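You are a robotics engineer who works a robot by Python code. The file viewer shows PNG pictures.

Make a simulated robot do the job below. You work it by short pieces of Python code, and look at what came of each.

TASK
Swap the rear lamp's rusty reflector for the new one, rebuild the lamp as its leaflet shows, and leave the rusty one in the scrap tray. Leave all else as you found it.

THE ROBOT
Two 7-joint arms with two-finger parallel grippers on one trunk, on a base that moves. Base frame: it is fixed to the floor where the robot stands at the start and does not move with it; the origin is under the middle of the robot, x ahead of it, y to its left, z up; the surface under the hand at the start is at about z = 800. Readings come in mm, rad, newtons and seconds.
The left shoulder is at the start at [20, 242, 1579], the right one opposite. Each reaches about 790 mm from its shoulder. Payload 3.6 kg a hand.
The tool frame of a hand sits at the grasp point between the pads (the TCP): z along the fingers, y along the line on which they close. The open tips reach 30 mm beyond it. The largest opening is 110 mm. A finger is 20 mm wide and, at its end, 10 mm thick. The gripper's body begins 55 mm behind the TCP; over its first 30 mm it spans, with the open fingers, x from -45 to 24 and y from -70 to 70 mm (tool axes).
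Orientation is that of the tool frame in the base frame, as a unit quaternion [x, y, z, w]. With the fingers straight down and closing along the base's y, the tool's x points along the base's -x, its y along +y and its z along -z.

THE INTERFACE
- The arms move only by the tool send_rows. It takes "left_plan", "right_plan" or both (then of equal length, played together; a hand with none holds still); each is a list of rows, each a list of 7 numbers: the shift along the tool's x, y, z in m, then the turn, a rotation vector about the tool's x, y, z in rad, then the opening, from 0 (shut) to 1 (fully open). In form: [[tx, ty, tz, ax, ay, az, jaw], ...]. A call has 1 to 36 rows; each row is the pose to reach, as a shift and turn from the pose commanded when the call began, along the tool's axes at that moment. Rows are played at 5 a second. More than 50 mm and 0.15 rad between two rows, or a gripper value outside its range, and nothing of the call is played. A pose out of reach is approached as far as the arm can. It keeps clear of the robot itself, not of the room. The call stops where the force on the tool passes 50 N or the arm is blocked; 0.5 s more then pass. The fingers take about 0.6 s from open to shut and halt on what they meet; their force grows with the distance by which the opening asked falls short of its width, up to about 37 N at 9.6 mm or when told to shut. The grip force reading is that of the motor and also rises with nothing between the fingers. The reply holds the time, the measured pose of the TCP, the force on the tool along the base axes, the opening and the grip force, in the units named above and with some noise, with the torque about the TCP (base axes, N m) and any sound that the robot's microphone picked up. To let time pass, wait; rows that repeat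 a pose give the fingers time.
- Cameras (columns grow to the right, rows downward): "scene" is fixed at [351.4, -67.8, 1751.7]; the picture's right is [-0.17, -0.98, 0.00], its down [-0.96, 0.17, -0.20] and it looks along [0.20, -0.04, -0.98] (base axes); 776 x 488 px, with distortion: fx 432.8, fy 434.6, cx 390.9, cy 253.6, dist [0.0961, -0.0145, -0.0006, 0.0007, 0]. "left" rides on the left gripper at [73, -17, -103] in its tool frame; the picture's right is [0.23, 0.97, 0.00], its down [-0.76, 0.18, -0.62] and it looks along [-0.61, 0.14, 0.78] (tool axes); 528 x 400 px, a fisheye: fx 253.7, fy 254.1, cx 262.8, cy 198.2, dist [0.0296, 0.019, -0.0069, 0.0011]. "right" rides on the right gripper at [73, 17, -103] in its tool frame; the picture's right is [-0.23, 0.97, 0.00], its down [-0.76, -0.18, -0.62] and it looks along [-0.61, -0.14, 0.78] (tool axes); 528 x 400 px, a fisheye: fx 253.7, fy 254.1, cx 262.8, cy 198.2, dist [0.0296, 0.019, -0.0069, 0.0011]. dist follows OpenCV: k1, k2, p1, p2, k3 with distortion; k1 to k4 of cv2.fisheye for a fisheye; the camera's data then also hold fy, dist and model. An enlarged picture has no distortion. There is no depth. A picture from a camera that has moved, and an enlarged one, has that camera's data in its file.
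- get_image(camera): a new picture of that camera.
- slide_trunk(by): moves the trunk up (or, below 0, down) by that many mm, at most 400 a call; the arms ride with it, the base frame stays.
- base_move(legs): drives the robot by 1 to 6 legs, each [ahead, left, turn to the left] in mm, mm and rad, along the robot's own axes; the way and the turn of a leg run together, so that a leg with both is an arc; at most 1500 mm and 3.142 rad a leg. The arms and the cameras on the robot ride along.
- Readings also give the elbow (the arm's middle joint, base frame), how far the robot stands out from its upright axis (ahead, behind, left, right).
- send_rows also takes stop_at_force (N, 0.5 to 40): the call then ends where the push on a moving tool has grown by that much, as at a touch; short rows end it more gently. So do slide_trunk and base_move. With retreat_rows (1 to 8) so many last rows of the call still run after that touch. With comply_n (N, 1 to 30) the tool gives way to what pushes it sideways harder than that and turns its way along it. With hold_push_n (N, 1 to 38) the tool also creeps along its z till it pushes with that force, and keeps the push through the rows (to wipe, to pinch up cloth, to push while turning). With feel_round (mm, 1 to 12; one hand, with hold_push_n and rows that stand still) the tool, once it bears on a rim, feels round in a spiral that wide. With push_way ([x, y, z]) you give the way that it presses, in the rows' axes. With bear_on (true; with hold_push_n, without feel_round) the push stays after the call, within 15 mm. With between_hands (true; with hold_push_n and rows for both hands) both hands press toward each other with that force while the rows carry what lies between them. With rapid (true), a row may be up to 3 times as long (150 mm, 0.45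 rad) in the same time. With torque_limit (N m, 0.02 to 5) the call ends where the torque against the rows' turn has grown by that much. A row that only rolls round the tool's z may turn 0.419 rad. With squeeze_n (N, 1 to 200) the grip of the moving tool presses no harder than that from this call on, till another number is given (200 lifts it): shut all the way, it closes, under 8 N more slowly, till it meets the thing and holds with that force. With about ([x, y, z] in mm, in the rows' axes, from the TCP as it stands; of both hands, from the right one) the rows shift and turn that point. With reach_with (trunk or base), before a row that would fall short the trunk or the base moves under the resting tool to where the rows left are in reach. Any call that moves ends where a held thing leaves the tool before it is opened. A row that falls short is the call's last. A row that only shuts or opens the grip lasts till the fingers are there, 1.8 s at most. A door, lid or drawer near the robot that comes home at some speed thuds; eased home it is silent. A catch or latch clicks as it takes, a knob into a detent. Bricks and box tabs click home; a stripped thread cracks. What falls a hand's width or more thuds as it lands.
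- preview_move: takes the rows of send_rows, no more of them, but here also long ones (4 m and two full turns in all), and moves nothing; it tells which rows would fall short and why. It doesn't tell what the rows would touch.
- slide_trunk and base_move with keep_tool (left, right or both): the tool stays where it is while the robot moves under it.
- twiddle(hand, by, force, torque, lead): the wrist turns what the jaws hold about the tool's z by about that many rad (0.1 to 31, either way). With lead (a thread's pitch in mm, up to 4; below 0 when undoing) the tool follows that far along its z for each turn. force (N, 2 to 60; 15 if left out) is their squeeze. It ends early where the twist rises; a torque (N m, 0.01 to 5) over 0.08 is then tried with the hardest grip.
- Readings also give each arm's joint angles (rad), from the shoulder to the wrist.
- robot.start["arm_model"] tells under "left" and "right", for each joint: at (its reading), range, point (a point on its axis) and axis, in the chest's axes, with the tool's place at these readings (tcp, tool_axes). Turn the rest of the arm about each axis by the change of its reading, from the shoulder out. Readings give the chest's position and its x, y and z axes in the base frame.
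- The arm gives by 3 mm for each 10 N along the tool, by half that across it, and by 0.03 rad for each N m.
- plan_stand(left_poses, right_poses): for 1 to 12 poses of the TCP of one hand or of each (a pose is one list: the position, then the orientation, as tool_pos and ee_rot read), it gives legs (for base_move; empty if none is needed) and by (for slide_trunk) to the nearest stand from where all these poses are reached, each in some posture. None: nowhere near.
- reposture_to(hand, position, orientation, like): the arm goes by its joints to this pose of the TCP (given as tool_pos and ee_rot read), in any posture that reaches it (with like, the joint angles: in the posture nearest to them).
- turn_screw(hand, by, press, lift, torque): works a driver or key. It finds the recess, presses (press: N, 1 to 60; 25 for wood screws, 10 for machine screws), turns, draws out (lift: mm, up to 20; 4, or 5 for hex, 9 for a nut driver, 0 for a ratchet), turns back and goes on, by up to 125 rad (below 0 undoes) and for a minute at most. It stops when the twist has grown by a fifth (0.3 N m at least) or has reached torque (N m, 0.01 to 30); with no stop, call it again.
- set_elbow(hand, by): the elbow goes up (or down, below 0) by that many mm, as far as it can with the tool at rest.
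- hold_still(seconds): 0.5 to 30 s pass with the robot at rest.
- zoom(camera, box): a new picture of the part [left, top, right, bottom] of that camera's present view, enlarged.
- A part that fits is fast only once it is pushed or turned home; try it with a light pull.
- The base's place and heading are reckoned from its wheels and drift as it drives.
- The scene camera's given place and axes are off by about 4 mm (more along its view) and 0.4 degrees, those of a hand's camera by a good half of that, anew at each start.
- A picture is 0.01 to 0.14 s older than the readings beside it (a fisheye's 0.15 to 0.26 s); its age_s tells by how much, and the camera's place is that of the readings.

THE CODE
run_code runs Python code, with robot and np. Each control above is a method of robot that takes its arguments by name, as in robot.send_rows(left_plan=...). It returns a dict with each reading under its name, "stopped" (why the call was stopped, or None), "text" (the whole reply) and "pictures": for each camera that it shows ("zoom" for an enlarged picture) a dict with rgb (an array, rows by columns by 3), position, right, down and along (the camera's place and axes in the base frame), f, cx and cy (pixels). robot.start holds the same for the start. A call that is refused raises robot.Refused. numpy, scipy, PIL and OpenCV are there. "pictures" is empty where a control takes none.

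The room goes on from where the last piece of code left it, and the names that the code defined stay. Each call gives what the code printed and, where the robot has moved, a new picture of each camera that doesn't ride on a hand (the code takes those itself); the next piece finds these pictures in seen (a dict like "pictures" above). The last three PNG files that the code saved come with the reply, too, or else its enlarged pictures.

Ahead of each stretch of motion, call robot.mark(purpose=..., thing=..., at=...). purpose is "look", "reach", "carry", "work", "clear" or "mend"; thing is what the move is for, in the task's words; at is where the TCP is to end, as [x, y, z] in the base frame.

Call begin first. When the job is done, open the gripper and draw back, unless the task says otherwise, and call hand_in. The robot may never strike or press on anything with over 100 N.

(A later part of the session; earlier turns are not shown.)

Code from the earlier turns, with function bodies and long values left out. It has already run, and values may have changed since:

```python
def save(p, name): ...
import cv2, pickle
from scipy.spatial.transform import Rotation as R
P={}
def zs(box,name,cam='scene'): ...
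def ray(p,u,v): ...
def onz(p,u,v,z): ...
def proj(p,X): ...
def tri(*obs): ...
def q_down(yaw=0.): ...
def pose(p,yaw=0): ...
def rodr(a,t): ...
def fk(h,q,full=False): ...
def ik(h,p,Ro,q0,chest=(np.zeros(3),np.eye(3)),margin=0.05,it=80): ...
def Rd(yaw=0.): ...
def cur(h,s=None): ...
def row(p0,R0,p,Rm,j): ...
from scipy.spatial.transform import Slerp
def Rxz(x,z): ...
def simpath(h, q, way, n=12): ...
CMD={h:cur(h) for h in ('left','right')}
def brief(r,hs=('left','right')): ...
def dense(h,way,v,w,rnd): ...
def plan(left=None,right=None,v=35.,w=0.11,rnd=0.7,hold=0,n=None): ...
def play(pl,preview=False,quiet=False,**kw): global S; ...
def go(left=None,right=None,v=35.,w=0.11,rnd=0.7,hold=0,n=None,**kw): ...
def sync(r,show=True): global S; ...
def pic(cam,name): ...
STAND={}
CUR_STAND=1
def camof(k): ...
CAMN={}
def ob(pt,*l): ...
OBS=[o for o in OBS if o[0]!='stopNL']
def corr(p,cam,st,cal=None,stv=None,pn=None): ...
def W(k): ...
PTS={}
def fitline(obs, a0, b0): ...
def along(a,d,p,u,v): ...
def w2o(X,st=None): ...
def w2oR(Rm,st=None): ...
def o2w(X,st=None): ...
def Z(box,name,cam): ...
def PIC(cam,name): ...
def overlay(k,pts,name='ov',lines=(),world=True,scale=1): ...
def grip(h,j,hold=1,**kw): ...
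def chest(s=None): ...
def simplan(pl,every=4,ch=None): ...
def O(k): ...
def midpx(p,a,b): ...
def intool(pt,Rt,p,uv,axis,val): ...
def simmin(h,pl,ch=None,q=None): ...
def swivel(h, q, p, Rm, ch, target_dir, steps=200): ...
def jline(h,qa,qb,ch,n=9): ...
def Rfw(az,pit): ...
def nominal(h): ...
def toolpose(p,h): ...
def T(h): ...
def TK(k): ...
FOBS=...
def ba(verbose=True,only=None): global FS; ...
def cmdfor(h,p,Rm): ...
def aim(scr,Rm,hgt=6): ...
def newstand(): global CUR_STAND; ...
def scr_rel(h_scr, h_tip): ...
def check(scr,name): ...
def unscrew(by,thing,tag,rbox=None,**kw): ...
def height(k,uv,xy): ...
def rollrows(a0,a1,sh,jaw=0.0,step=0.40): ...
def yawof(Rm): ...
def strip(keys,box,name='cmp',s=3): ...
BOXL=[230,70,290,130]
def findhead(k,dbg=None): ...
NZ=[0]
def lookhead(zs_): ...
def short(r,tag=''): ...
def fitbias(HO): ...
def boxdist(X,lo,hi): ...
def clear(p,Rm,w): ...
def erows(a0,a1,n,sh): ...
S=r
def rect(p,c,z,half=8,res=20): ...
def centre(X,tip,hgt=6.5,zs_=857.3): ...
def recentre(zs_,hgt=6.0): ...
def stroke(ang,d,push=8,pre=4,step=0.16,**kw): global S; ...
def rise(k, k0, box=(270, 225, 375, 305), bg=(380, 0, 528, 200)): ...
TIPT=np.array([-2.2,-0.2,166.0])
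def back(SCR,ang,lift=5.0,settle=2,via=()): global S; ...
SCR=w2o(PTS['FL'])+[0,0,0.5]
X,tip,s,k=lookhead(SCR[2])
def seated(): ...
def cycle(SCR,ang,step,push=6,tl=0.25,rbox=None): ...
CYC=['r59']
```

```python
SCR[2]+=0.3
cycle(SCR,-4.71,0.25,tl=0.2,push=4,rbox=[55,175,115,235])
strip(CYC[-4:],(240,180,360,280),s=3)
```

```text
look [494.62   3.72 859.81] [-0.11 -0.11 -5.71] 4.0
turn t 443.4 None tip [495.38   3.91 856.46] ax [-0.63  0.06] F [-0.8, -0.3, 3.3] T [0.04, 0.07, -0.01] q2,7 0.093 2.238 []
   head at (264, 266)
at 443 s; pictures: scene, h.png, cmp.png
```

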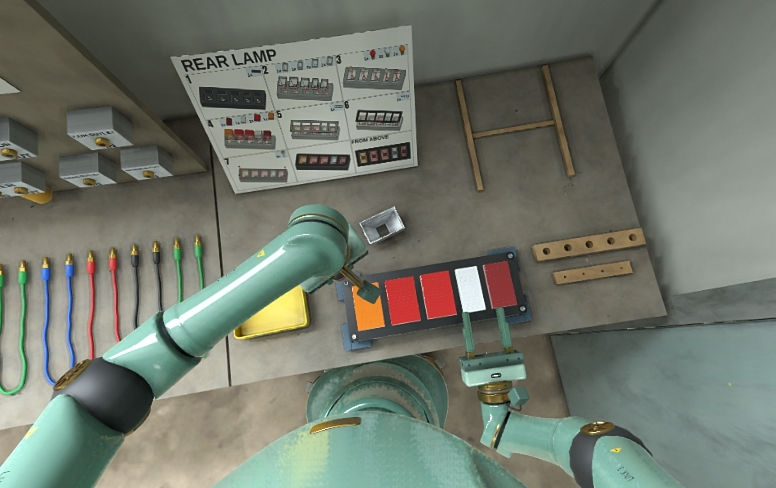

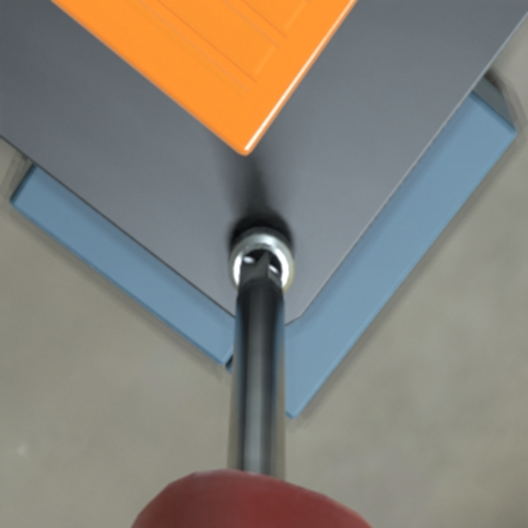

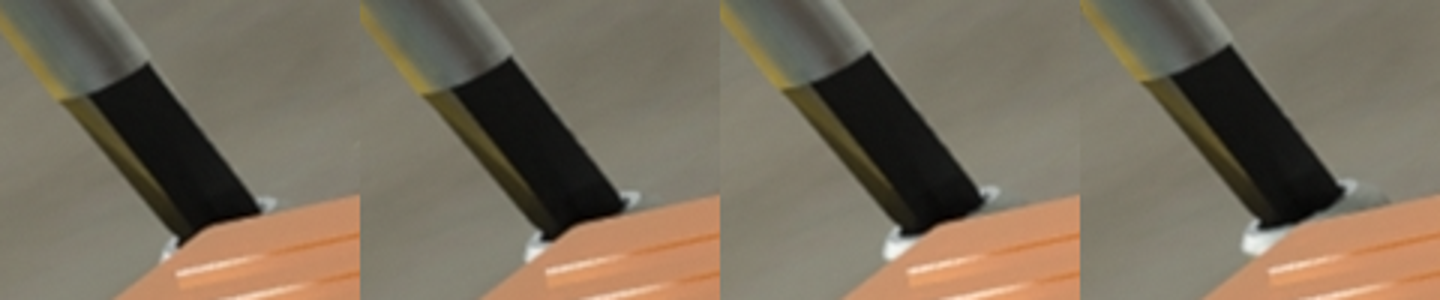

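```python
def shift(k,k0,box,search=14):
    g=lambda k: cv2.resize(cv2.GaussianBlur(P[k]['rgb'].astype(np.float32).mean(2),(0,0),0.8),None,fx=4,fy=4,interpolation=cv2.INTER_CUBIC)
    a,b=g(k0),g(k); x0,y0,x1,y1=[4*v for v in box]; s=4*search
    m=cv2.matchTemplate(b[y0-s:y1+s,x0-s:x1+s],a[y0:y1,x0:x1],cv2.TM_CCOEFF_NORMED); i=np.unravel_index(m.argmax(),m.shape)
    return np.array([i[1]-s,i[0]-s])/4
print('NR: px per mm of rise',(proj(O('r43'),[385,-340.5,861])-proj(O('r43'),[385,-340.5,860])))
for k in ('r40','r41','r42','r43','r44','r45','r46','r47','r48','r50'):
    print(k,'left rim',shift(k,'r43',(268,262,292,292),20),'right rim',shift(k,'r43',(335,230,372,262),20),'lens',shift(k,'r43',(100,240,200,300)),'housing',shift(k,'r43',(400,440,505,510)))
print('FL: px per mm',(proj(O('r59'),[495.5,3,871])-proj(O('r59'),[495.5,3,870])))
for k in CYC: print(k,shift(k,'r59',(262,195,305,228),18),shift(k,'r59',(350,230,450,290)))
strip(['r43','r45','r47','r50'],(255,215,385,320))
```

```text
NR: px per mm of rise [[-5.36 -4.96]]
r40 left rim [11.75 12.75] right rim [10.25 13.  ] lens [12.75 -5.  ] housing [-1.25  0.25]
r41 left rim [3.5 5.5] right rim [3.   5.75] lens [10.25 -3.75] housing [-1.25  1.  ]
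r42 left rim [-0.75  0.75] right rim [-0.75  0.5 ] lens [-4.75  2.5 ] housing [-0.75  0.75]
r43 left rim [0. 0.] right rim [0. 0.] lens [0. 0.] housing [0. 0.]
r44 left rim [-2.25 -1.75] right rim [-2. -2.] lens [-6.   2.5] housing [-0.25  0.  ]
r45 left rim [-2.5  -1.75] right rim [-2.25 -1.75] lens [-12.5   5. ] housing [-0.25  0.  ]
r46 left rim [-1. -5.] right rim [-0.5 -5.5] lens [-12.25   5.  ] housing [-0.25  0.  ]
r47 left rim [-5.   -2.25] right rim [-4.75 -2.5 ] lens [ 3.75 -1.25] housing [-0.75  0.5 ]
r48 left rim [ 2.25 -5.5 ] right rim [ 2.5 -6. ] lens [ 3.   -0.75] housing [ 1.  -0.5]
r50 left rim [-3. -4.] right rim [-2.75 -4.  ] lens [-0.5   0.25] housing [-1.25  0.75]
FL: px per mm [[-2.97 -3.92]]
r59 [0. 0.] [0. 0.]
c12 [-4.25 -2.  ] [-1.  0.]
c14 [-5.75 -4.75] [-1.  0.]
c16 [-8.5 -6. ] [-2.  0.]
c18 [-7.75 -8.  ] [-0.25 -0.25]
c20 [-8.  -9.5] [ 0.75 -0.5 ]
c22 [ -8.   -12.25] [ 0.75 -0.5 ]
at 443 s; pictures: cmp.png
```

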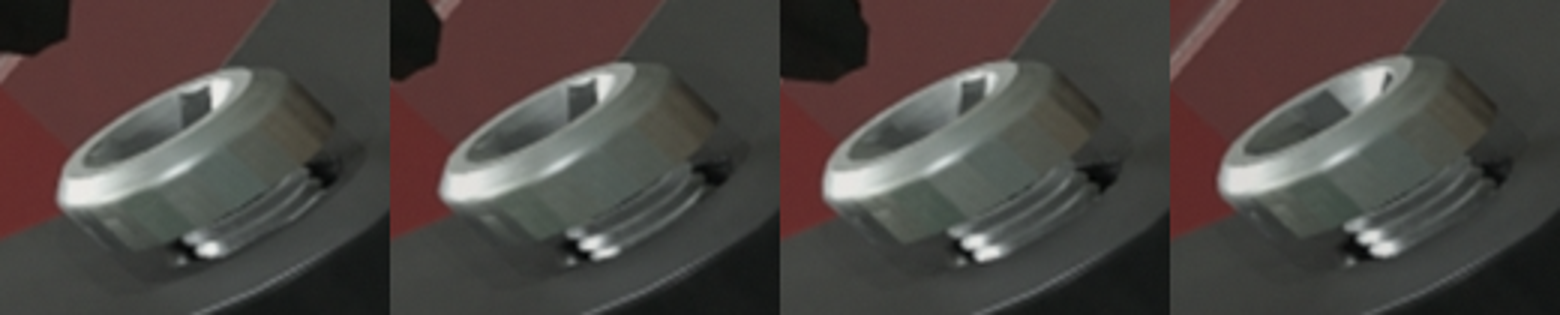

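```python
cycle(SCR,-3.1416,0.25,tl=0.2,push=4,rbox=[55,175,115,235])
for k in CYC[-3:]: print(k,shift(k,'r59',(262,195,305,228),18),shift(k,'r59',(350,230,450,290)))
strip(CYC[-4:],(240,180,360,280),s=3)
```

```text
look [495.55   2.72 859.81] [ 0.04 -1.76 -4.88] 3.7
turn t 449.9 None tip [495.76   3.5  858.17] ax [-0.4  0.4] F [-0.2, 1.3, 4.7] T [0.13, 0.04, -0.01] q2,7 0.086 2.246 []
   head at (264, 263)
c20 [-8.  -9.5] [ 0.75 -0.5 ]
c22 [ -8.   -12.25] [ 0.75 -0.5 ]
c24 [ -9.75 -16.25] [ 0.25 -0.5 ]
at 450 s; pictures: scene, h.png, cmp.png
```

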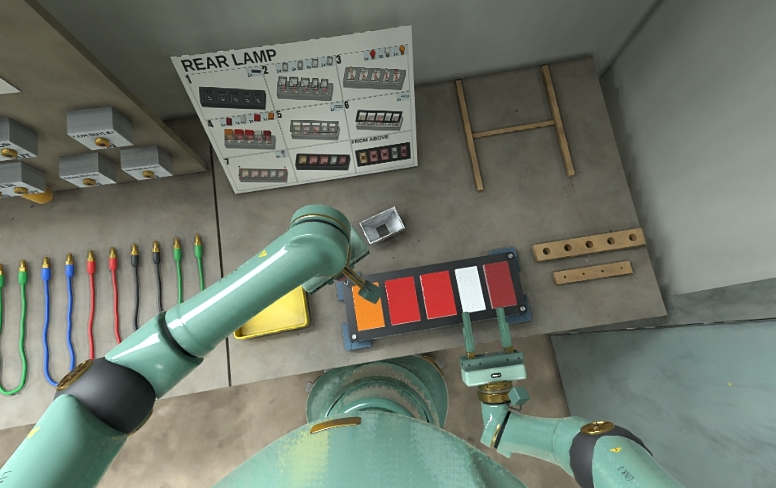

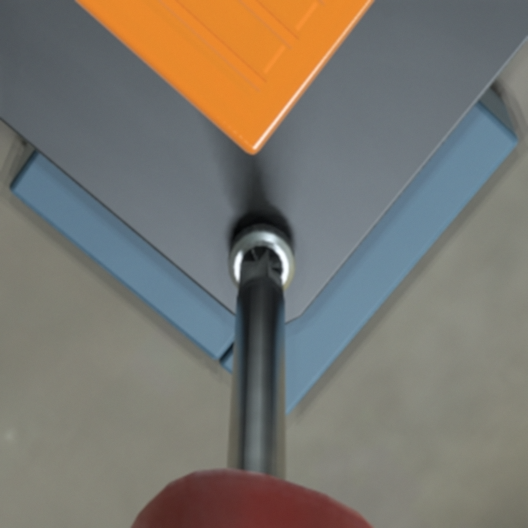

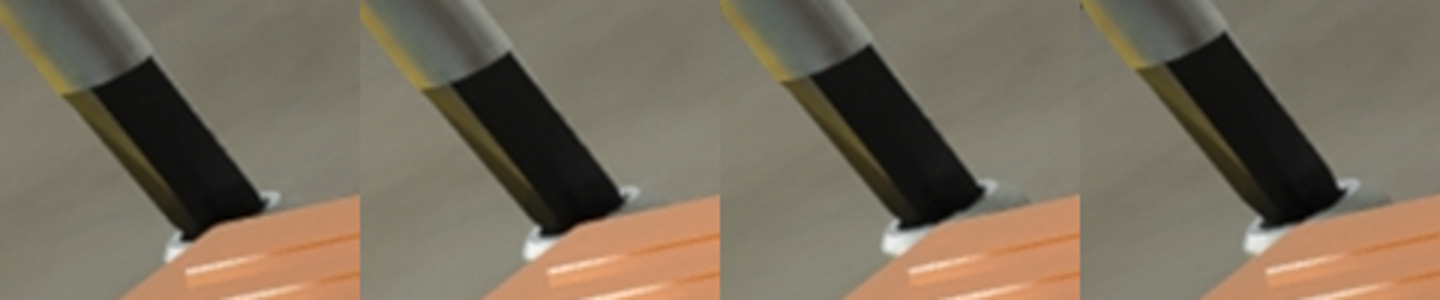

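```python
p0=CMD['left'][0]
SCR=w2o(PTS['NL']); print(SCR)
robot.mark(purpose='reach',thing='near left screw',at=(SCR+[0,0,171]).tolist())
r=back(SCR,4.65,lift=6,via=[p0+[0,0,13],SCR+[15,3,166+16]]); short(r,'back')
X,tip,s,k=lookhead(SCR[2]); print(X,X-tip,s); save(P[k],'h.png'); Z([25,235,65,285],'r60','right');
```

```text
[386.07   2.71 856.74]
back t 454.5 None tip [385.85   6.09 860.87] ax [-0.28 -0.14] F [0.0, -0.5, -0.8] T [0.01, 0.02, -0.05] q2,7 0.211 -1.967 []
[385.43   3.28 856.74] [-0.42 -2.81 -4.13] 4.016108424435816
at 454 s; pictures: scene, h.png, r60.png
```

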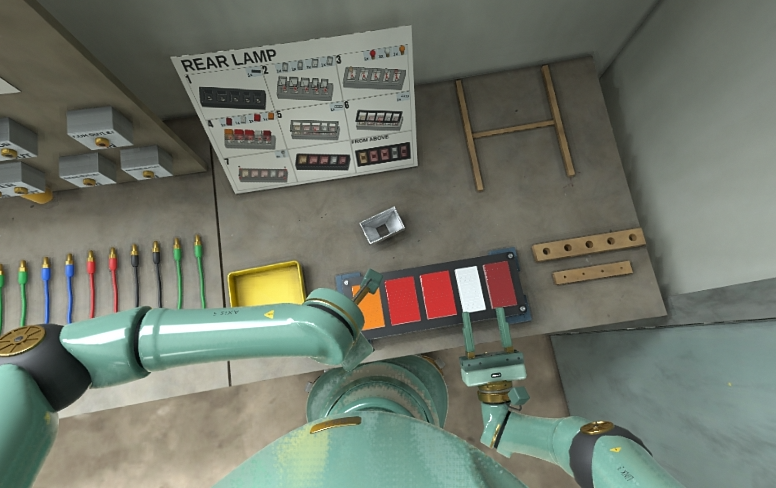

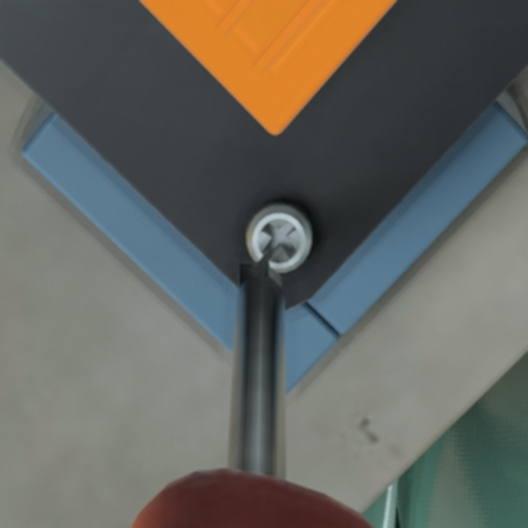

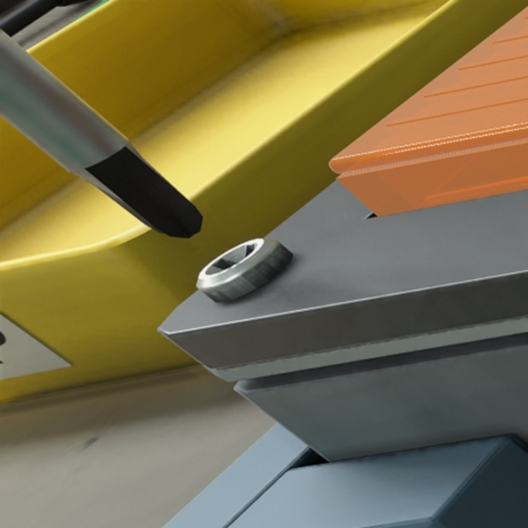

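```python
X,tip=centre(X,tip,4.5,SCR[2])
robot.mark(purpose='work',thing='near left screw',at=(SCR+[0,0,163]).tolist())
r=stroke(-4.5,X-tip,step=0.14,pre=3,push=10,torque_limit=0.6); print(seated())
RB=[25,235,65,285]; Z(RB,'r61','right'); CYC=['r60','r61']
if not r['stopped']:
    for i in range(3):
        SCR[2]+=0.5
        if not cycle(SCR,-4.71,0.3,rbox=RB): break
strip(CYC,(180,215,310,320),s=2)
```

```text
[384.98   1.68 856.74] [384.28   2.48 861.5 ] [ 0.69 -0.8  -4.77] 4.2
turn t 463.1 None tip [385.28   3.93 854.6 ] ax [-0.24  0.39] F [-0.7, 1.9, 10.0] T [0.31, 0.07, 0.03] q2,7 0.173 2.393 []
('h27', (263, 263))
look [385.91   3.4  857.24] [ 0.93 -2.18 -2.96] 4.0
turn t 471.3 None tip [384.56   3.3  853.98] ax [-0.27 -0.1 ] F [-0.9, 0.0, 3.3] T [0.08, 0.03, 0.0] q2,7 0.183 2.402 []
   head at (264, 265)
look [386.     2.83 857.74] [ 1.8  -1.47 -3.54] 4.1
turn t 479.3 None tip [384.71   2.16 854.93] ax [ 0.11 -0.63] F [0.0, -0.1, 3.2] T [-0.02, 0.0, 0.03] q2,7 0.195 2.417 []
   head at (264, 265)
look [385.02   1.78 858.24] [ 1.31 -2.31 -4.21] 4.1
turn t 487.2 None tip [384.95   3.32 856.53] ax [0.29 0.36] F [-0.3, 0.7, 7.1] T [0.21, 0.05, -0.03] q2,7 0.194 2.447 []
   head at (264, 263)
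at 487 s; pictures: scene, r61.png, h.png, cmp.png
```

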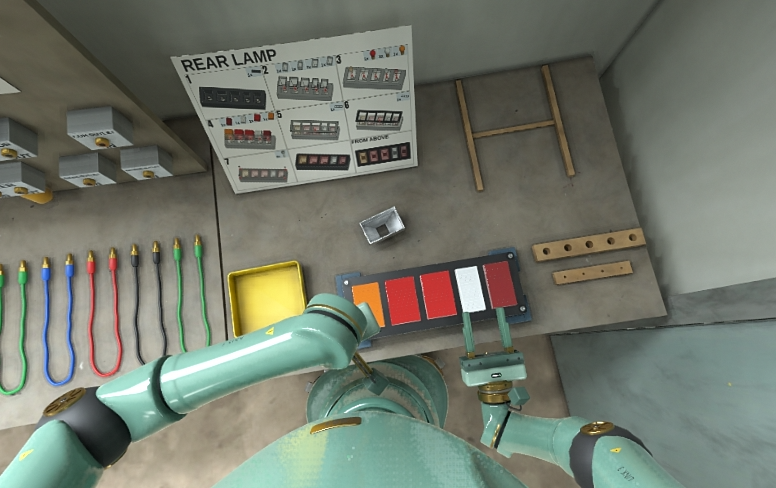

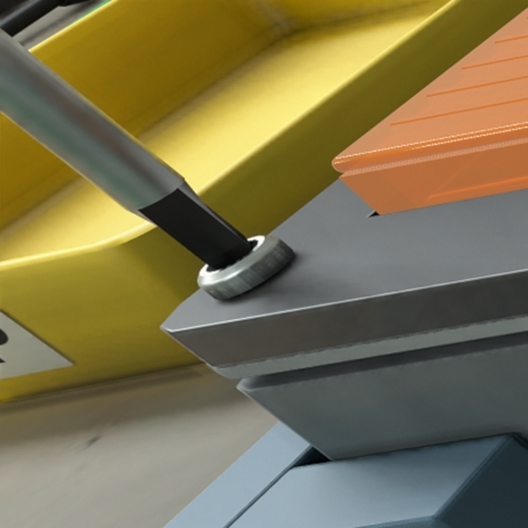

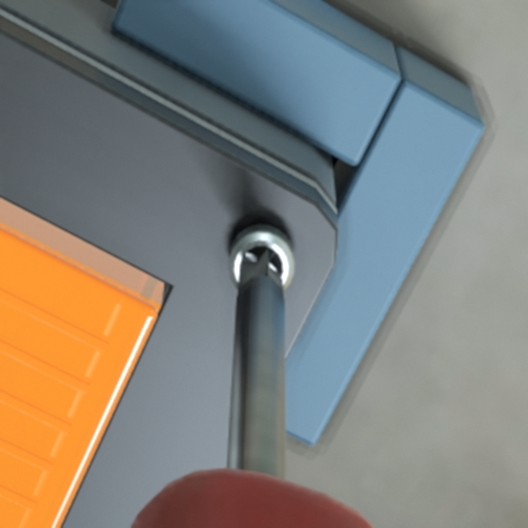

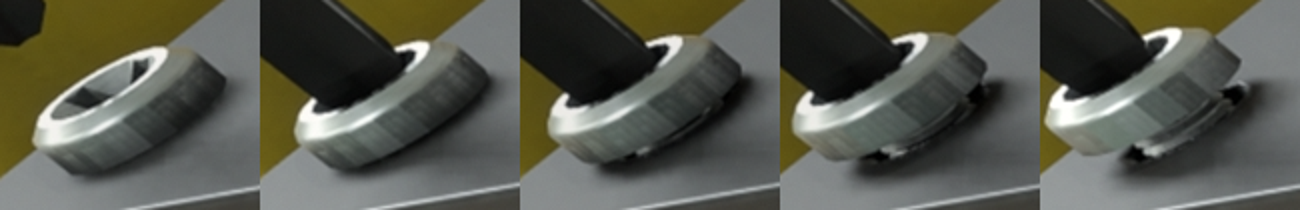

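```python
for i in range(3):
    SCR[2]+=0.4
    if not cycle(SCR,-4.71,0.22,tl=0.2,push=5,rbox=RB): break
print('px per mm',(proj(O('r60'),[385.5,2.7,858])-proj(O('r60'),[385.5,2.7,857])))
for k in CYC: print(k,shift(k,'r61',(192,268,225,300),30),shift(k,'r61',(250,228,290,250),30),shift(k,'r61',(270,410,350,470)))
strip(CYC[-5:],(170,205,300,320),s=2)
```

```text
look [385.06   3.25 858.64] [ 1.16 -2.28 -5.09] 4.0
turn t 496.2 None tip [384.01   3.8  855.26] ax [-0.16 -0.61] F [0.3, -0.1, 3.3] T [0.0, 0.05, -0.01] q2,7 0.206 2.442 []
   head at (265, 265)
look [385.24   2.47 859.04] [ 1.98 -2.6  -3.92] 4.2
px per mm [[-5.55 -4.59]]
r60 [-0.75  2.5 ] [-1.75  3.5 ] [-2.5  1.5]
r61 [0. 0.] [0. 0.] [0. 0.]
c29 [-3.5 -2.5] [-3.25 -2.75] [0. 0.]
c31 [-11.  -4.] [-10.75  -4.  ] [-3.5   1.75]
c33 [-14.5   -6.75] [-14.25  -6.5 ] [-3.5   1.75]
c35 [-13. -10.] [-12.5 -10. ] [0.   0.25]
at 500 s; pictures: scene, h.png, cmp.png
```

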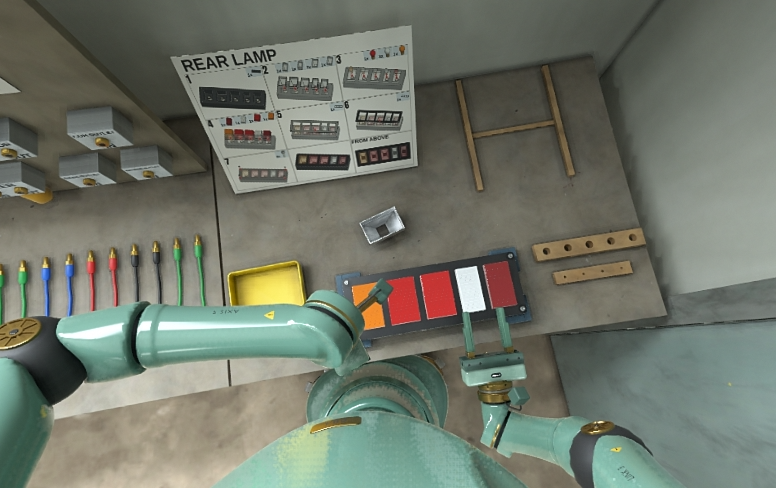

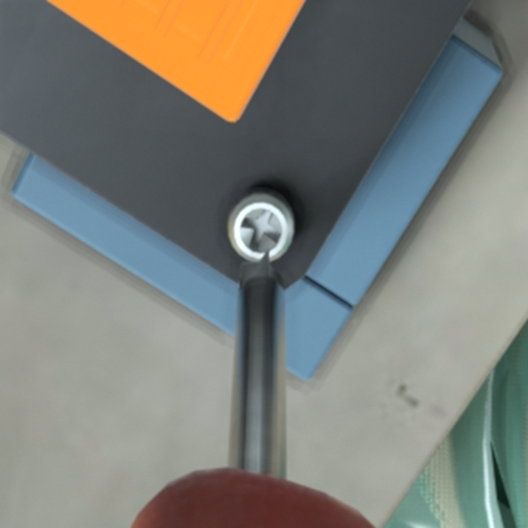

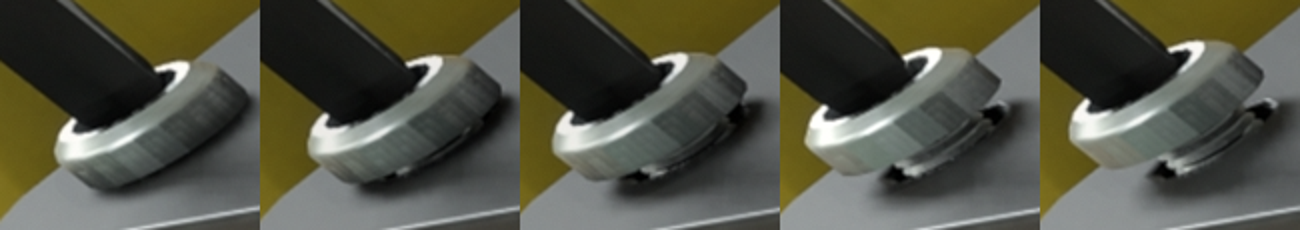

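```python
X,tip,s,k=lookhead(SCR[2]); d=X-tip
X,tip=centre(X,tip,4.0,SCR[2])
r=stroke(-4.71,X-tip,step=0.22,pre=3,push=5,torque_limit=0.2); print(seated()); Z(RB,'r62','right'); CYC.append('r62')
SCR[:2]+=[1.3,-2.0]; SCR[2]+=0.5
if not r['stopped']: cycle(SCR,-4.71,0.22,tl=0.2,push=4,rbox=RB)
for k in CYC[-3:]: print(k,shift(k,'r61',(192,268,225,300),30),shift(k,'r61',(250,228,290,250),30),shift(k,'r61',(270,410,350,470)))
strip(CYC[-4:],(170,205,300,320),s=2)
```

```text
[385.7    1.74 859.04] [386.17   2.61 864.01] [-0.47 -0.87 -4.97] 4.0
turn t 506.1 None tip [384.7    3.71 855.98] ax [-0.26  0.37] F [-0.5, 1.6, 3.7] T [0.3, 0.16, 0.03] q2,7 0.195 2.449 []
('h39', (265, 264))
look [385.09   2.65 859.54] [-0.23  0.31 -3.45] 4.0
turn t 515.0 None tip [385.92   2.82 855.55] ax [-0.02 -0.09] F [-0.1, 0.9, 3.4] T [0.09, 0.03, 0.01] q2,7 0.202 2.457 []
   head at (265, 263)
c35 [-13. -10.] [-12.5 -10. ] [0.   0.25]
r62 [-16.   -11.75] [-15.5  -11.75] [-0.75  0.5 ]
c41 [-13.   -14.75] [-12.75 -14.5 ] [-0.25  0.5 ]
at 515 s; pictures: scene, r62.png, h.png, cmp.png
```

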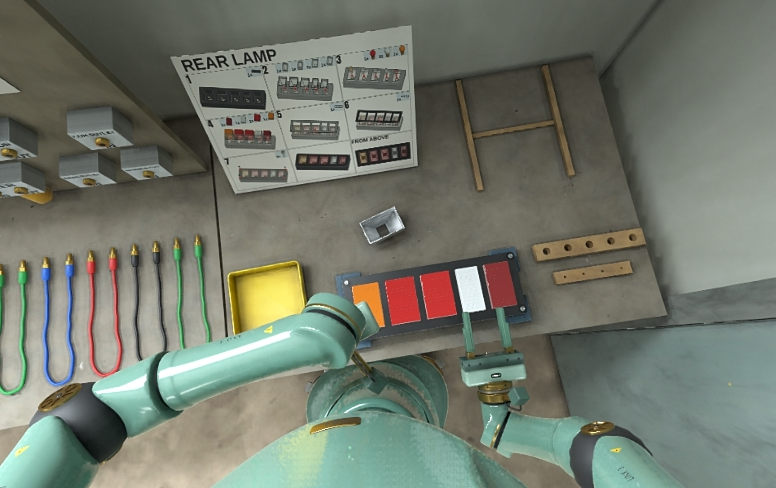

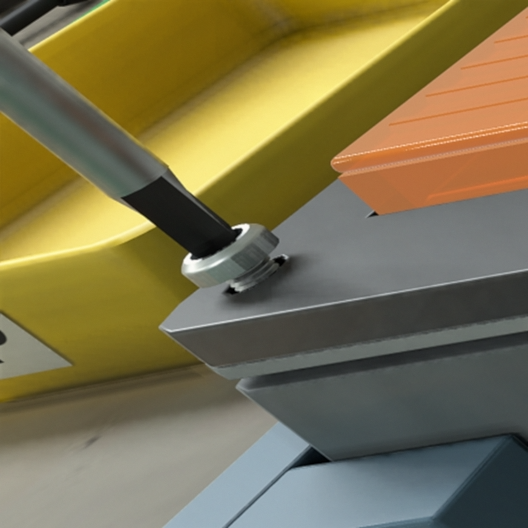

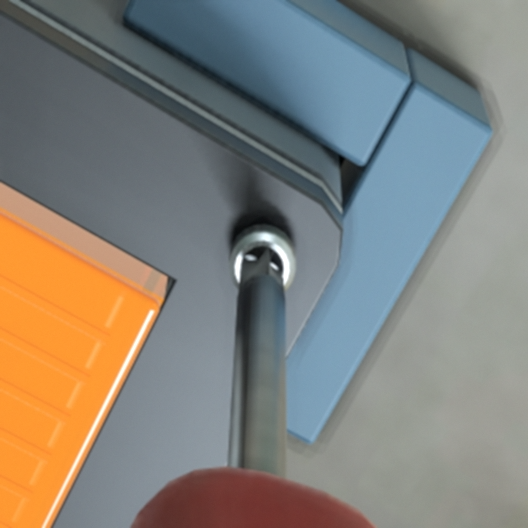

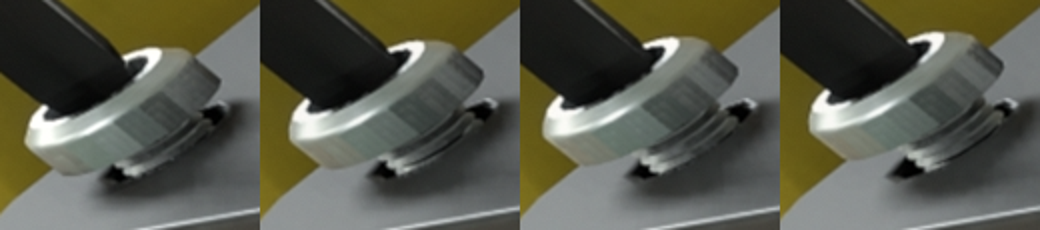

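```python
Z([380,255,470,335],'s63','scene'); Z([440,170,600,270],'s64','scene'); Z([120,150,330,250],'r64','right');
```

```text
at 515 s; pictures: s63.png, s64.png, r64.png
```

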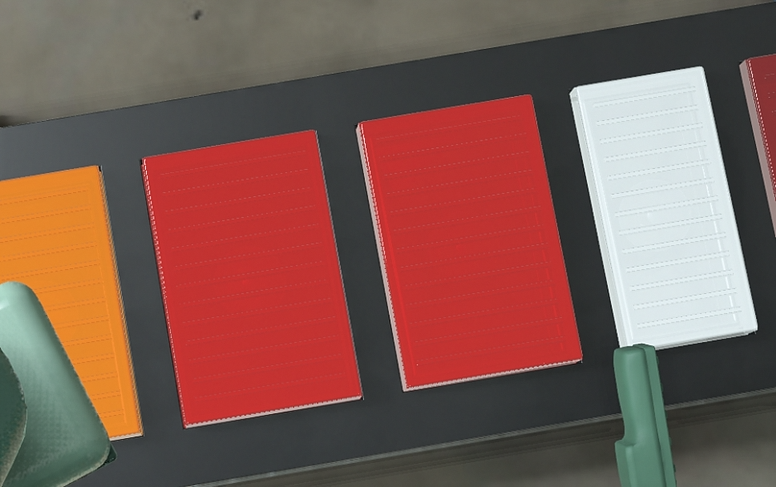

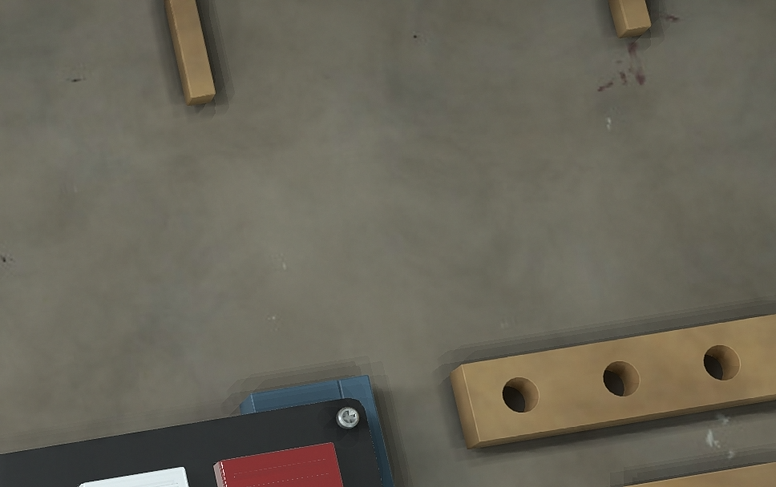

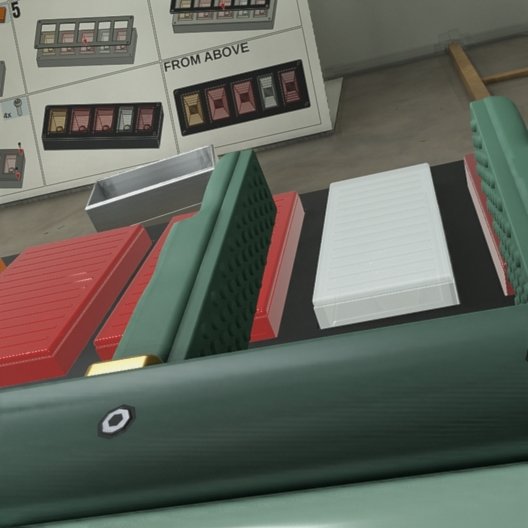

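```python
w63,w64,wr64=W('s63'),W('s64'),W('r64')
print('white top corners',tri((w63,577,88),(wr64,331,183)),tri((w63,702,68),(wr64,429,163)),tri((w63,756,331),(wr64,454,281)))
print('white base',tri((w63,752,335),(wr64,459,304)))
print('red2 top',tri((w63,316,130),(wr64,143,224)),tri((w63,531,96),(wr64,297,192)))
for nm,qs in (('lens2',[(144,157),(316,130),(361,396),(186,424)]),('lens3',[(362,123),(531,96),(582,358),(408,385)])):
    c=np.array([onz(w63,*q,864) for q in qs]); print(nm,c.tolist(),c.mean(0))
print('frame far edge',onz(w63,20,123,854),onz(w63,760,4,854),'near edge',onz(w63,170,484,854),onz(w63,770,388,854))
print('battens',[onz(w64,*q,z) for q,z in (((189,97),815),((214,94),815),((188,104),800),((627,30),815),((650,26),815),((620,38),800))])
print('stop',[onz(w64,*q,818) for q in ((252,394),(368,375))],'bulb rack',[onz(w64,*q,817) for q in ((463,364),(770,315))])
# vertical edges in side views
w=W('r60'); base=onz(w,160,331,854); print(base)
for nm,uv in (('frame top',(160,331)),('frame bottom',(207,367)),('gasket bottom',(222,381)),('housing top',(234,390))): print(nm,854+along(np.r_[base[:2],854],np.array([0,0,1.]),w,*uv))
base=onz(w,371,215,854); print(base,'lens top',854+along(base,np.array([0,0,1.]),w,328,163))
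print('screw top',854+along(np.r_[PTS['NL'][:2],854],np.array([0,0,1.]),w,232,264))
```

```text
white top corners (array([ 482.99, -225.11,  864.71]), [1.1, 1.1]) (array([ 483.05, -268.41,  864.19]), [0.83, 0.83]) (array([ 393.57, -268.41,  861.88]), [0.9, 0.9])
white base (array([ 392.84, -268.63,  853.7 ]), [0.92, 0.92])
red2 top (array([ 483.07, -135.91,  864.27]), [1.23, 1.23]) (array([ 482.88, -209.38,  863.96]), [1.16, 1.16])
lens2 [[484.2468688471504, -78.43625679647067, 864.0], [483.77326650846123, -136.9803575413572, 864.0], [394.1010917241437, -136.13485792987422, 864.0], [394.5768923831461, -77.77010619085591, 864.0]] [ 439.17 -107.33  864.  ]
lens3 [[483.5722801469184, -152.66270837510046, 864.0], [483.2625732989535, -210.4977275587159, 864.0], [394.34718257619926, -210.34086266896537, 864.0], [395.0909810640519, -152.05581216758895, 864.0]] [ 439.07 -181.39  864.  ]
frame far edge [504.2  -38.76 854.  ] [ 503.25 -295.73  854.  ] near edge [376.56 -69.39 854.  ] [ 374.78 -271.74  854.  ]
battens [array([ 660.66, -318.27,  815.  ]), array([ 660.18, -329.94,  815.  ]), array([ 662.29, -321.07,  800.  ]), array([ 659.24, -525.54,  815.  ]), array([ 659.4 , -536.55,  815.  ]), array([ 660.81, -528.6 ,  800.  ])]
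stop [array([ 518.01, -316.56,  818.  ]), array([ 517.99, -369.53,  818.  ])] bulb rack [array([ 516.1 , -412.93,  817.  ]), array([ 515.44, -554.35,  817.  ])]
[373.81   7.93 854.  ]
frame top 854.0
frame bottom 845.9079152992557
gasket bottom 842.9428763272186
housing top 840.8172738686144
[392.07  -7.48 854.  ] lens top 864.088950281763
screw top 856.8824783213167
at 515 s; pictures: none, as the robot has not moved
```

```python
LC3=np.array([439.1,-181.4,864.]); LC2=np.array([439.2,-107.3,864.]); LYAW=np.radians(-0.27)
print('lamp yaw',np.degrees(np.arctan2((PTS['FL']-PTS['FR']+PTS['NL']-PTS['NR'])[0],(PTS['FL']-PTS['FR']+PTS['NL']-PTS['NR'])[1])))
pl0_,Rl0=CMD['left']; pr0_,Rr0=CMD['right']
Rlens=w2oR(Rd(np.pi/2+LYAW)); g3=w2o(LC3+[0,9,0])
for zl,xl,pos in [((0.45,-0.35,-0.82),(-0.4,0.9,0),(450,350,1150)),((0.6,-0.3,-0.74),(-0.4,0.9,0),(470,350,1140)),((0.64,0,-0.77),(-1,0,0),(450,350,1140))]:
    Rp=Rxz(xl,zl)
    pl=plan(left=[(pl0_+[0,0,8],None,0.0,0.3),(pl0_+[0,20,55],None),(np.array(pos),Rp)],v=36,w=0.125,rnd=0.5)
    print(zl,len(pl['left']),*simmin('left',pl['left']))
plr=plan(right=[(pr0_+[45,20,85],Slerp([0,1],R.from_matrix([Rr0,Rlens]))(0.2).as_matrix(),0.95),(np.r_[g3[:2],1070],Rlens)],v=36,w=0.125)
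simplan(plr,3)
```

```text
lamp yaw 0.23384430190136787
(0.45, -0.35, -0.82) 21 285.0 [ 167.  564. 1459.] [ 0.61  1.62 -1.26  2.25  1.17 -0.52 -0.27] 0.0
(0.6, -0.3, -0.74) 21 285.0 [ 175.  563. 1444.] [ 0.73  1.57 -1.45  2.24  0.51 -0.45  0.16] 0.0
(0.64, 0, -0.77) 16 285.0 [ 184.  560. 1423.] [ 0.51  1.5  -1.29  2.42  0.4  -1.07  1.77] 0.0
right 0 [ 367. -251.  906.] [ 0.09  0.37 -1.7   0.74 -0.73 -2.11  0.37] el [ 179. -319. 1164.] 0.0
right 3 [ 394. -239.  956.] [ 0.18  0.6  -1.69  1.37 -0.59 -2.02  0.08] el [ 202. -385. 1194.] 0.0
right 6 [ 413. -226.  995.] [ 0.2   0.69 -1.57  1.76 -0.34 -1.98 -0.09] el [ 210. -408. 1210.] 0.0
right 9 [ 420. -214. 1012.] [ 0.17  0.69 -1.37  1.98 -0.01 -1.99 -0.16] el [ 206. -408. 1209.] 0.0
right 12 [ 426. -201. 1030.] [ 0.12  0.64 -1.1   2.11  0.39 -2.08 -0.18] el [ 202. -397. 1201.] 0.0
right 15 [ 432. -188. 1047.] [ 0.08  0.52 -0.8   2.15  0.82 -2.25 -0.14] el [ 199. -370. 1186.] 0.0
right 18 [ 439. -176. 1065.] [ 0.08  0.37 -0.52  2.11  1.29 -2.53  0.03] el [ 204. -330. 1170.] 0.0
right 20 [ 441. -172. 1070.] [ 0.1   0.34 -0.46  2.08  1.46 -2.62  0.14] el [ 212. -324. 1169.] 0.0
at 515 s; pictures: none, as the robot has not moved
```

```python
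q0=np.array(S['left_joint angles']); res_=[]
for pos in [(520,330,1120),(540,360,1110),(500,380,1110),(560,300,1120)]:
  for zl in [(0.45,-0.35,-0.82),(0.6,-0.3,-0.74),(0.7,-0.4,-0.6)]:
    for xl in [(-0.4,0.9,0),(-0.9,0.4,0)]:
        Rp=Rxz(xl,zl)
        pl=plan(left=[(pl0_+[0,0,8],None,0.0,0.3),(pl0_+[5,20,50],None),(np.array(pos),Rp)],v=36,w=0.125,rnd=0.5)
        m,el,q,e=simmin('left',pl['left']); tipz=(np.array(pos)+Rp@TIPT-[0,0,135])
        res_.append((round(np.abs(q-q0)[:6].sum(),2),pos,zl,xl,len(pl['left']),el,q,e,tipz.round()))
for x in sorted(res_,key=lambda x:x[0])[:10]: print(*x)
```

```text
2.72 (560, 300, 1120) (0.45, -0.35, -0.82) (-0.9, 0.4, 0) 16 [ 245.  528. 1349.] [ 0.58  1.16 -0.99  1.94  1.3  -0.88  0.59] 0.0 [636. 241. 850.]
2.8 (560, 300, 1120) (0.45, -0.35, -0.82) (-0.4, 0.9, 0) 20 [ 256.  532. 1370.] [ 0.77  1.2  -1.23  1.94  1.28 -0.79 -0.25] 0.0 [635. 240. 850.]
3.1 (540, 360, 1110) (0.45, -0.35, -0.82) (-0.4, 0.9, 0) 21 [ 225.  548. 1395.] [ 0.73  1.33 -1.26  1.89  1.45 -0.62 -0.54] 0.0 [615. 300. 840.]
3.11 (520, 330, 1120) (0.45, -0.35, -0.82) (-0.4, 0.9, 0) 20 [ 221.  550. 1399.] [ 0.73  1.35 -1.28  2.03  1.26 -0.66 -0.3 ] 0.0 [595. 270. 850.]
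3.17 (520, 330, 1120) (0.45, -0.35, -0.82) (-0.9, 0.4, 0) 16 [ 214.  548. 1386.] [ 0.52  1.33 -1.04  2.03  1.28 -0.71  0.54] 0.0 [596. 271. 850.]
3.17 (540, 360, 1110) (0.45, -0.35, -0.82) (-0.9, 0.4, 0) 17 [ 217.  546. 1381.] [ 0.53  1.31 -1.02  1.89  1.45 -0.69  0.32] 0.0 [616. 301. 840.]
3.33 (500, 380, 1110) (0.45, -0.35, -0.82) (-0.4, 0.9, 0) 21 [ 197.  558. 1421.] [ 0.69  1.46 -1.31  1.97  1.44 -0.5  -0.6 ] 0.0 [575. 320. 840.]
3.36 (560, 300, 1120) (0.6, -0.3, -0.74) (-0.9, 0.4, 0) 16 [ 240.  534. 1361.] [ 0.63  1.21 -1.16  2.01  0.83 -0.69  0.84] 0.0 [661. 249. 863.]
3.52 (500, 380, 1110) (0.45, -0.35, -0.82) (-0.9, 0.4, 0) 17 [ 193.  558. 1415.] [ 0.48  1.45 -1.09  1.97  1.45 -0.53  0.26] 0.0 [576. 321. 840.]
3.55 (540, 360, 1110) (0.6, -0.3, -0.74) (-0.9, 0.4, 0) 17 [ 212.  550. 1393.] [ 0.59  1.36 -1.2   1.96  0.9  -0.45  0.65] 0.0 [641. 309. 853.]
at 515 s; pictures: none, as the robot has not moved
```

```python
L_PARK=(np.array([520,320,1150.]),Rxz((-0.9,0.4,0),(0.45,-0.35,-0.82)))
pll=plan(left=[(pl0_+[0,0,8],None,0.0,0.3),(pl0_+[5,20,50],None),L_PARK],v=36,w=0.125,rnd=0.5)
def merge(*pls):
    N=max(len(v) for p in pls for v in p.values()); out={}
    for p in pls:
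        for h,v in p.items(): out[h]=v+[v[-1]]*(N-len(v))
    return out
pl=merge(pll,plr); play(pl,preview=True)
robot.mark(purpose='reach',thing='middle lens with gasket and frame',at=[float(g3[0]),float(g3[1]),886.])
play(pl)
PIC('right','pr65'); PIC('left','pl65');
```

```text
21 rows every row is in reach
t 519.6 stopped: None
  left [ 523.3  323.6 1149.3] dp [ 3.3  3.6 -0.7] dr(mrad) [-3. -2.  5.] F [0.2, -0.1, -0.5] T [0.0, 0.01, -0.01] w 32.0 gf 37.3
     q [ 0.55  1.36 -0.99  2.09  1.32 -0.79  0.6 ] elbow [211.5, 551.4, 1394.8]
  right [ 439.3 -169.5 1070.4] dp [-1.46  2.47  0.4 ] dr(mrad) [ 0.  0. -1.] F [0.5, -0.7, -0.1] T [-0.01, -0.02, 0.03] w 104.5 gf 0.1
     q [ 0.15  0.42 -0.55  2.09  1.48 -2.53  0.18] elbow [222.5, -345.3, 1178.9]
  base [133.1, 6.5, 0.006] out [423.0, 317.0, 612.0, 428.0] chest [139.0, 8.1, 1465.4] [0.9999, 0.007, -0.0103]
  >> left joints allow a turn about the tool's z of: [3.491, -2.443]
  >> right joints allow a turn about the tool's z of: [3.142, -3.142]
  >> stops so far: 1
at 520 s; pictures: scene, pr65.png, pl65.png
```

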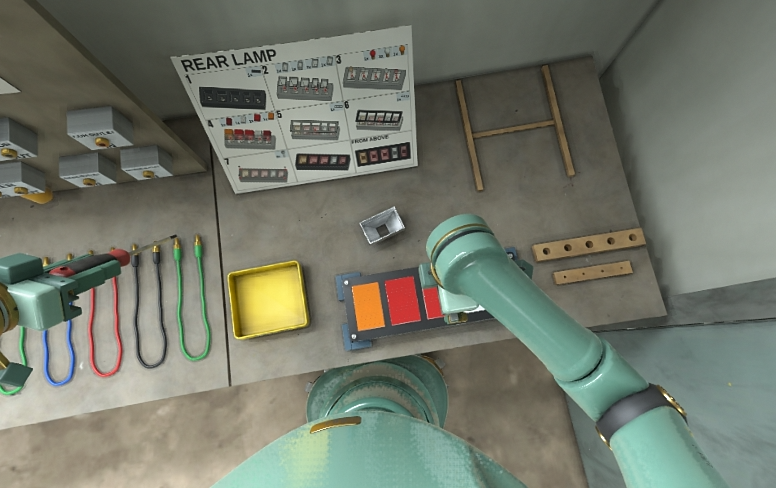

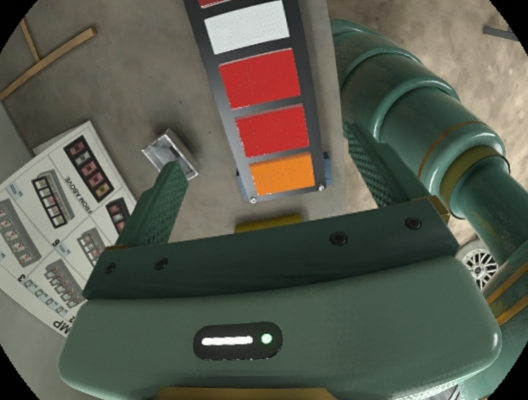

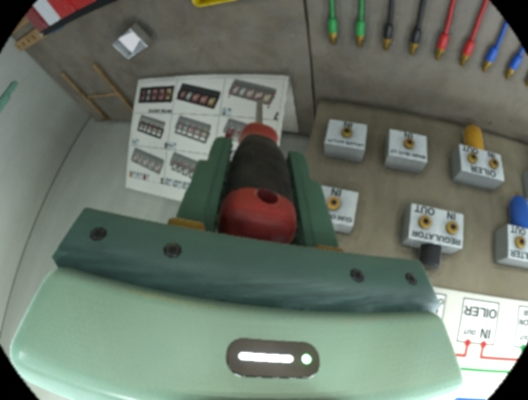

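```python
Z([195,0,335,210],'r66','right')
r=robot.slide_trunk(by=-135); sync(r)
PIC('right','pr67'); Z([130,0,400,240],'r67','right');
```

```text
t 521.7 stopped: None
  left [ 519.   323.2 1015.5] dp [0. 0. 0.] dr(mrad) [0. 0. 0.] F [1.0, -0.4, -0.9] T [0.0, 0.04, -0.01] w 32.0 gf 37.3
     q [ 0.41  1.39 -0.83  2.15  1.29 -0.79  0.62] elbow [211.1, 555.6, 1264.1]
  right [ 439.4 -170.2  935.9] dp [0. 0. 0.] dr(mrad) [0. 0. 0.] F [-0.2, -0.4, 0.3] T [0.03, 0.03, 0.02] w 104.5 gf 0.2
     q [ 0.61  0.78 -1.15  2.14  1.47 -1.99  0.28] elbow [313.7, -430.3, 1126.0]
  base [133.1, 6.5, 0.006] out [419.0, 317.0, 616.0, 513.0] chest [152.0, 9.3, 1329.3] [0.9987, 0.007, -0.0501]
  >> stops so far: 1
at 522 s; pictures: scene, r66.png, pr67.png, r67.png
```

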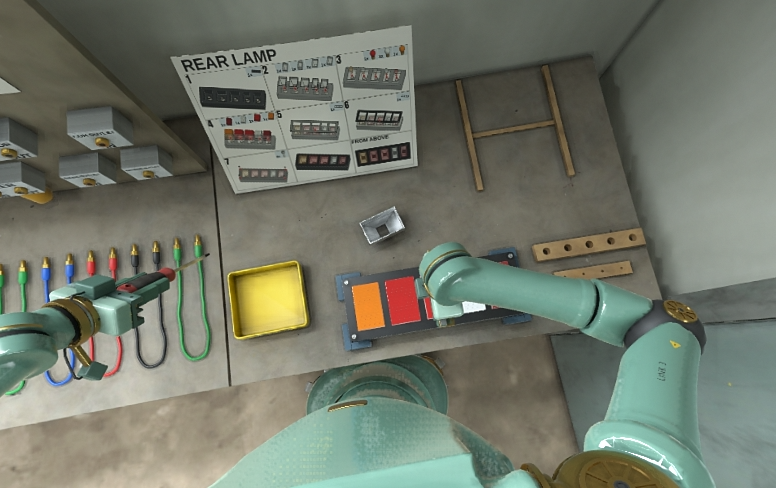

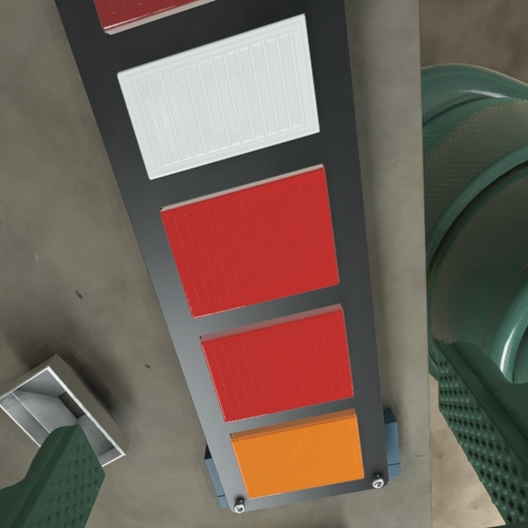

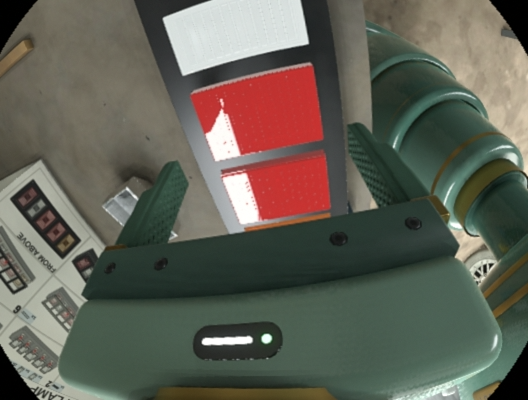

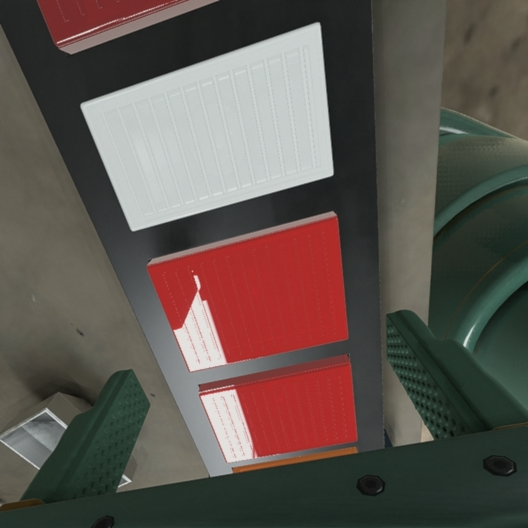

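```python
ob('L3a',('r67',147.5,265),('r66',161.5,212),('s63',531.5,95.5),('r64',297,192))
ob('L3b',('r67',337.5,217),('r66',326,168),('s63',582.5,358))
ob('L3c',('r67',347.5,338),('r66',339.5,284),('s63',408,385.5))
ob('L3d',('r67',190,372),('r66',194,317),('s63',362,123))
ob('L4a',('r67',80,105),('r66',117,73),('s63',702.5,67),('r64',429,163))
ob('L4b',('r67',320.5,22),('r66',305,14),('s63',757,331))
ob('L4c',('r67',333.5,176),('r66',319.5,131.5))
ob('L4d',('r67',132.5,231),('r66',149.5,179.5),('s63',577,87.5))
ob('spotA',('r66',79,294),('r67',51,332)); ob('spotB',('r66',148,366),('s63',197,15))
FOBS+=[('r67',132,369,-1,104.5),('r67',386,314,1,104.5)]
ba(False)
for n in 'L3a L3b L3c L3d L4a L4b L4c L4d'.split(): print(n,PTS[n])
LC3=np.mean([PTS['L3'+c] for c in 'abcd'],0); print(LC3,w2o(LC3))
print(np.mean([onz(O('r67'),*uv,LC3[2]) for uv in ((147.5,265),(337.5,217),(347.5,338),(190,372))],0))
print('far edge',onz(O('r67'),5,10,854),onz(O('r67'),207,470,854),'near',onz(O('r67'),372,10,854),onz(O('r67'),384,420,854))
```

```text
rms 1.89 worst [(('spotA', 'r67'), 20.3), (('FR', 'r16'), 2.5), (('FR', 'r20'), 2.4), (('tip', 'l2'), 2.1), (('NL', 's57'), 1.9), (('L3c', 'r67'), 1.9)]
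fing [ 9.54  1.18 29.14] [0.46 0.49 0.69 0.39 0.23 0.37 0.31 0.65 0.41 0.13 0.25 0.35]
{'scene': array([ 4.42,  1.74,  5.26,  5.91, -5.97, -6.81]), 'left': array([ 3.52,  0.16, -0.9 , -0.65, -4.96,  4.89]), 'right': array([ 0.22,  3.31, -3.79,  3.55, -0.11, -0.61])}
{0: array([0., 0., 0.]), 1: array([-1.57, -3.67,  0.7 ]), 2: array([-2.93, -4.24,  1.36]), 3: array([-1.17, -2.59,  2.55])}
L3a [ 482.4  -210.44  864.23]
L3b [ 393.58 -210.17  864.89]
L3c [ 394.2  -151.9   863.94]
L3d [ 482.72 -152.61  864.27]
L4a [ 482.7  -269.11  864.68]
L4b [ 393.05 -269.35  861.98]
L4c [ 393.38 -225.33  862.1 ]
L4d [ 482.7  -226.04  864.97]
[ 438.22 -181.28  864.33] [ 438.92 -179.47  864.33]
[ 438.23 -180.39  864.33]
far edge [ 499.15 -297.66  854.  ] [502.49 -64.77 854.  ] near [ 374.34 -267.92  854.  ] [374.26 -82.47 854.  ]
at 522 s; pictures: none, as the robot has not moved
```

```python
OBS=[o for o in OBS if not (o[0]=='spotA' and o[1]=='r67')]; ba(False)
c3=np.mean([onz(O('r67'),*uv,864) for uv in ((147.5,265),(337.5,217),(347.5,338),(190,372))],0); print(c3)
e1=onz(O('r67'),147.5,265,864)-onz(O('r67'),337.5,217,864); e2=onz(O('r67'),80,105,864)-onz(O('r67'),320.5,22,864); print(np.degrees(np.arctan2(e1[1],e1[0])),np.degrees(np.arctan2(e2[1],e2[0])))
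CMD['right']=T('right')
Rlens=Rd(np.pi/2+np.radians(-0.3))
g3=np.array([c3[0],c3[1]+9.5,886.0])
go(right=[(g3+[0,0,22],Rlens,0.95),(g3,Rlens,0.95)],v=14,rnd=0.5,hold=1)
print(T('right')[0])
PIC('right','pr68'); Z([130,0,400,240],'r68','right');
```

```text
rms 0.87 worst [(('FR', 'r16'), 2.5), (('FR', 'r20'), 2.2), (('tip', 'l2'), 2.0), (('NL', 's57'), 2.0), (('FL', 'l56'), 1.9), (('nr2', 'l8'), 1.9)]
fing [ 9.55  1.18 29.1 ] [0.48 0.5  0.69 0.39 0.24 0.39 0.33 0.66 0.42 0.11 0.27 0.33]
{'scene': array([ 4.72,  0.94,  5.08,  5.06, -6.26, -6.52]), 'left': array([ 3.53,  0.18, -0.91, -0.66, -4.99,  5.05]), 'right': array([ 0.25,  3.38, -3.86,  3.85, -0.34, -0.35])}
{0: array([0., 0., 0.]), 1: array([-1.63, -3.64,  0.53]), 2: array([-2.99, -4.2 ,  1.1 ]), 3: array([-1.06, -2.55,  2.18])}
[ 438.26 -180.28  864.  ]
-0.5049304301100292 0.07589881438678614
t 523.4 stopped: None
  right [ 440.7 -172.7  884.4] dp [ 2.44 -1.92 -1.6 ] dr(mrad) [ 0.  0. -0.] F [-0.4, 0.6, -0.4] T [0.03, 0.05, 0.01] w 104.5 gf 0.0
     q [ 0.52  0.74 -1.16  2.    1.3  -1.83  0.14] elbow [299.8, -420.4, 1112.2]
  base [133.1, 6.5, 0.006] out [419.0, 317.0, 616.0, 504.0] chest [152.5, 9.4, 1329.2] [0.9987, 0.007, -0.0506]
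  >> right joints allow a turn about the tool's z of: [3.491, -3.142]
  >> stops so far: 1
[ 439.52 -172.53  884.39]
at 523 s; pictures: scene, pr68.png, r68.png
```

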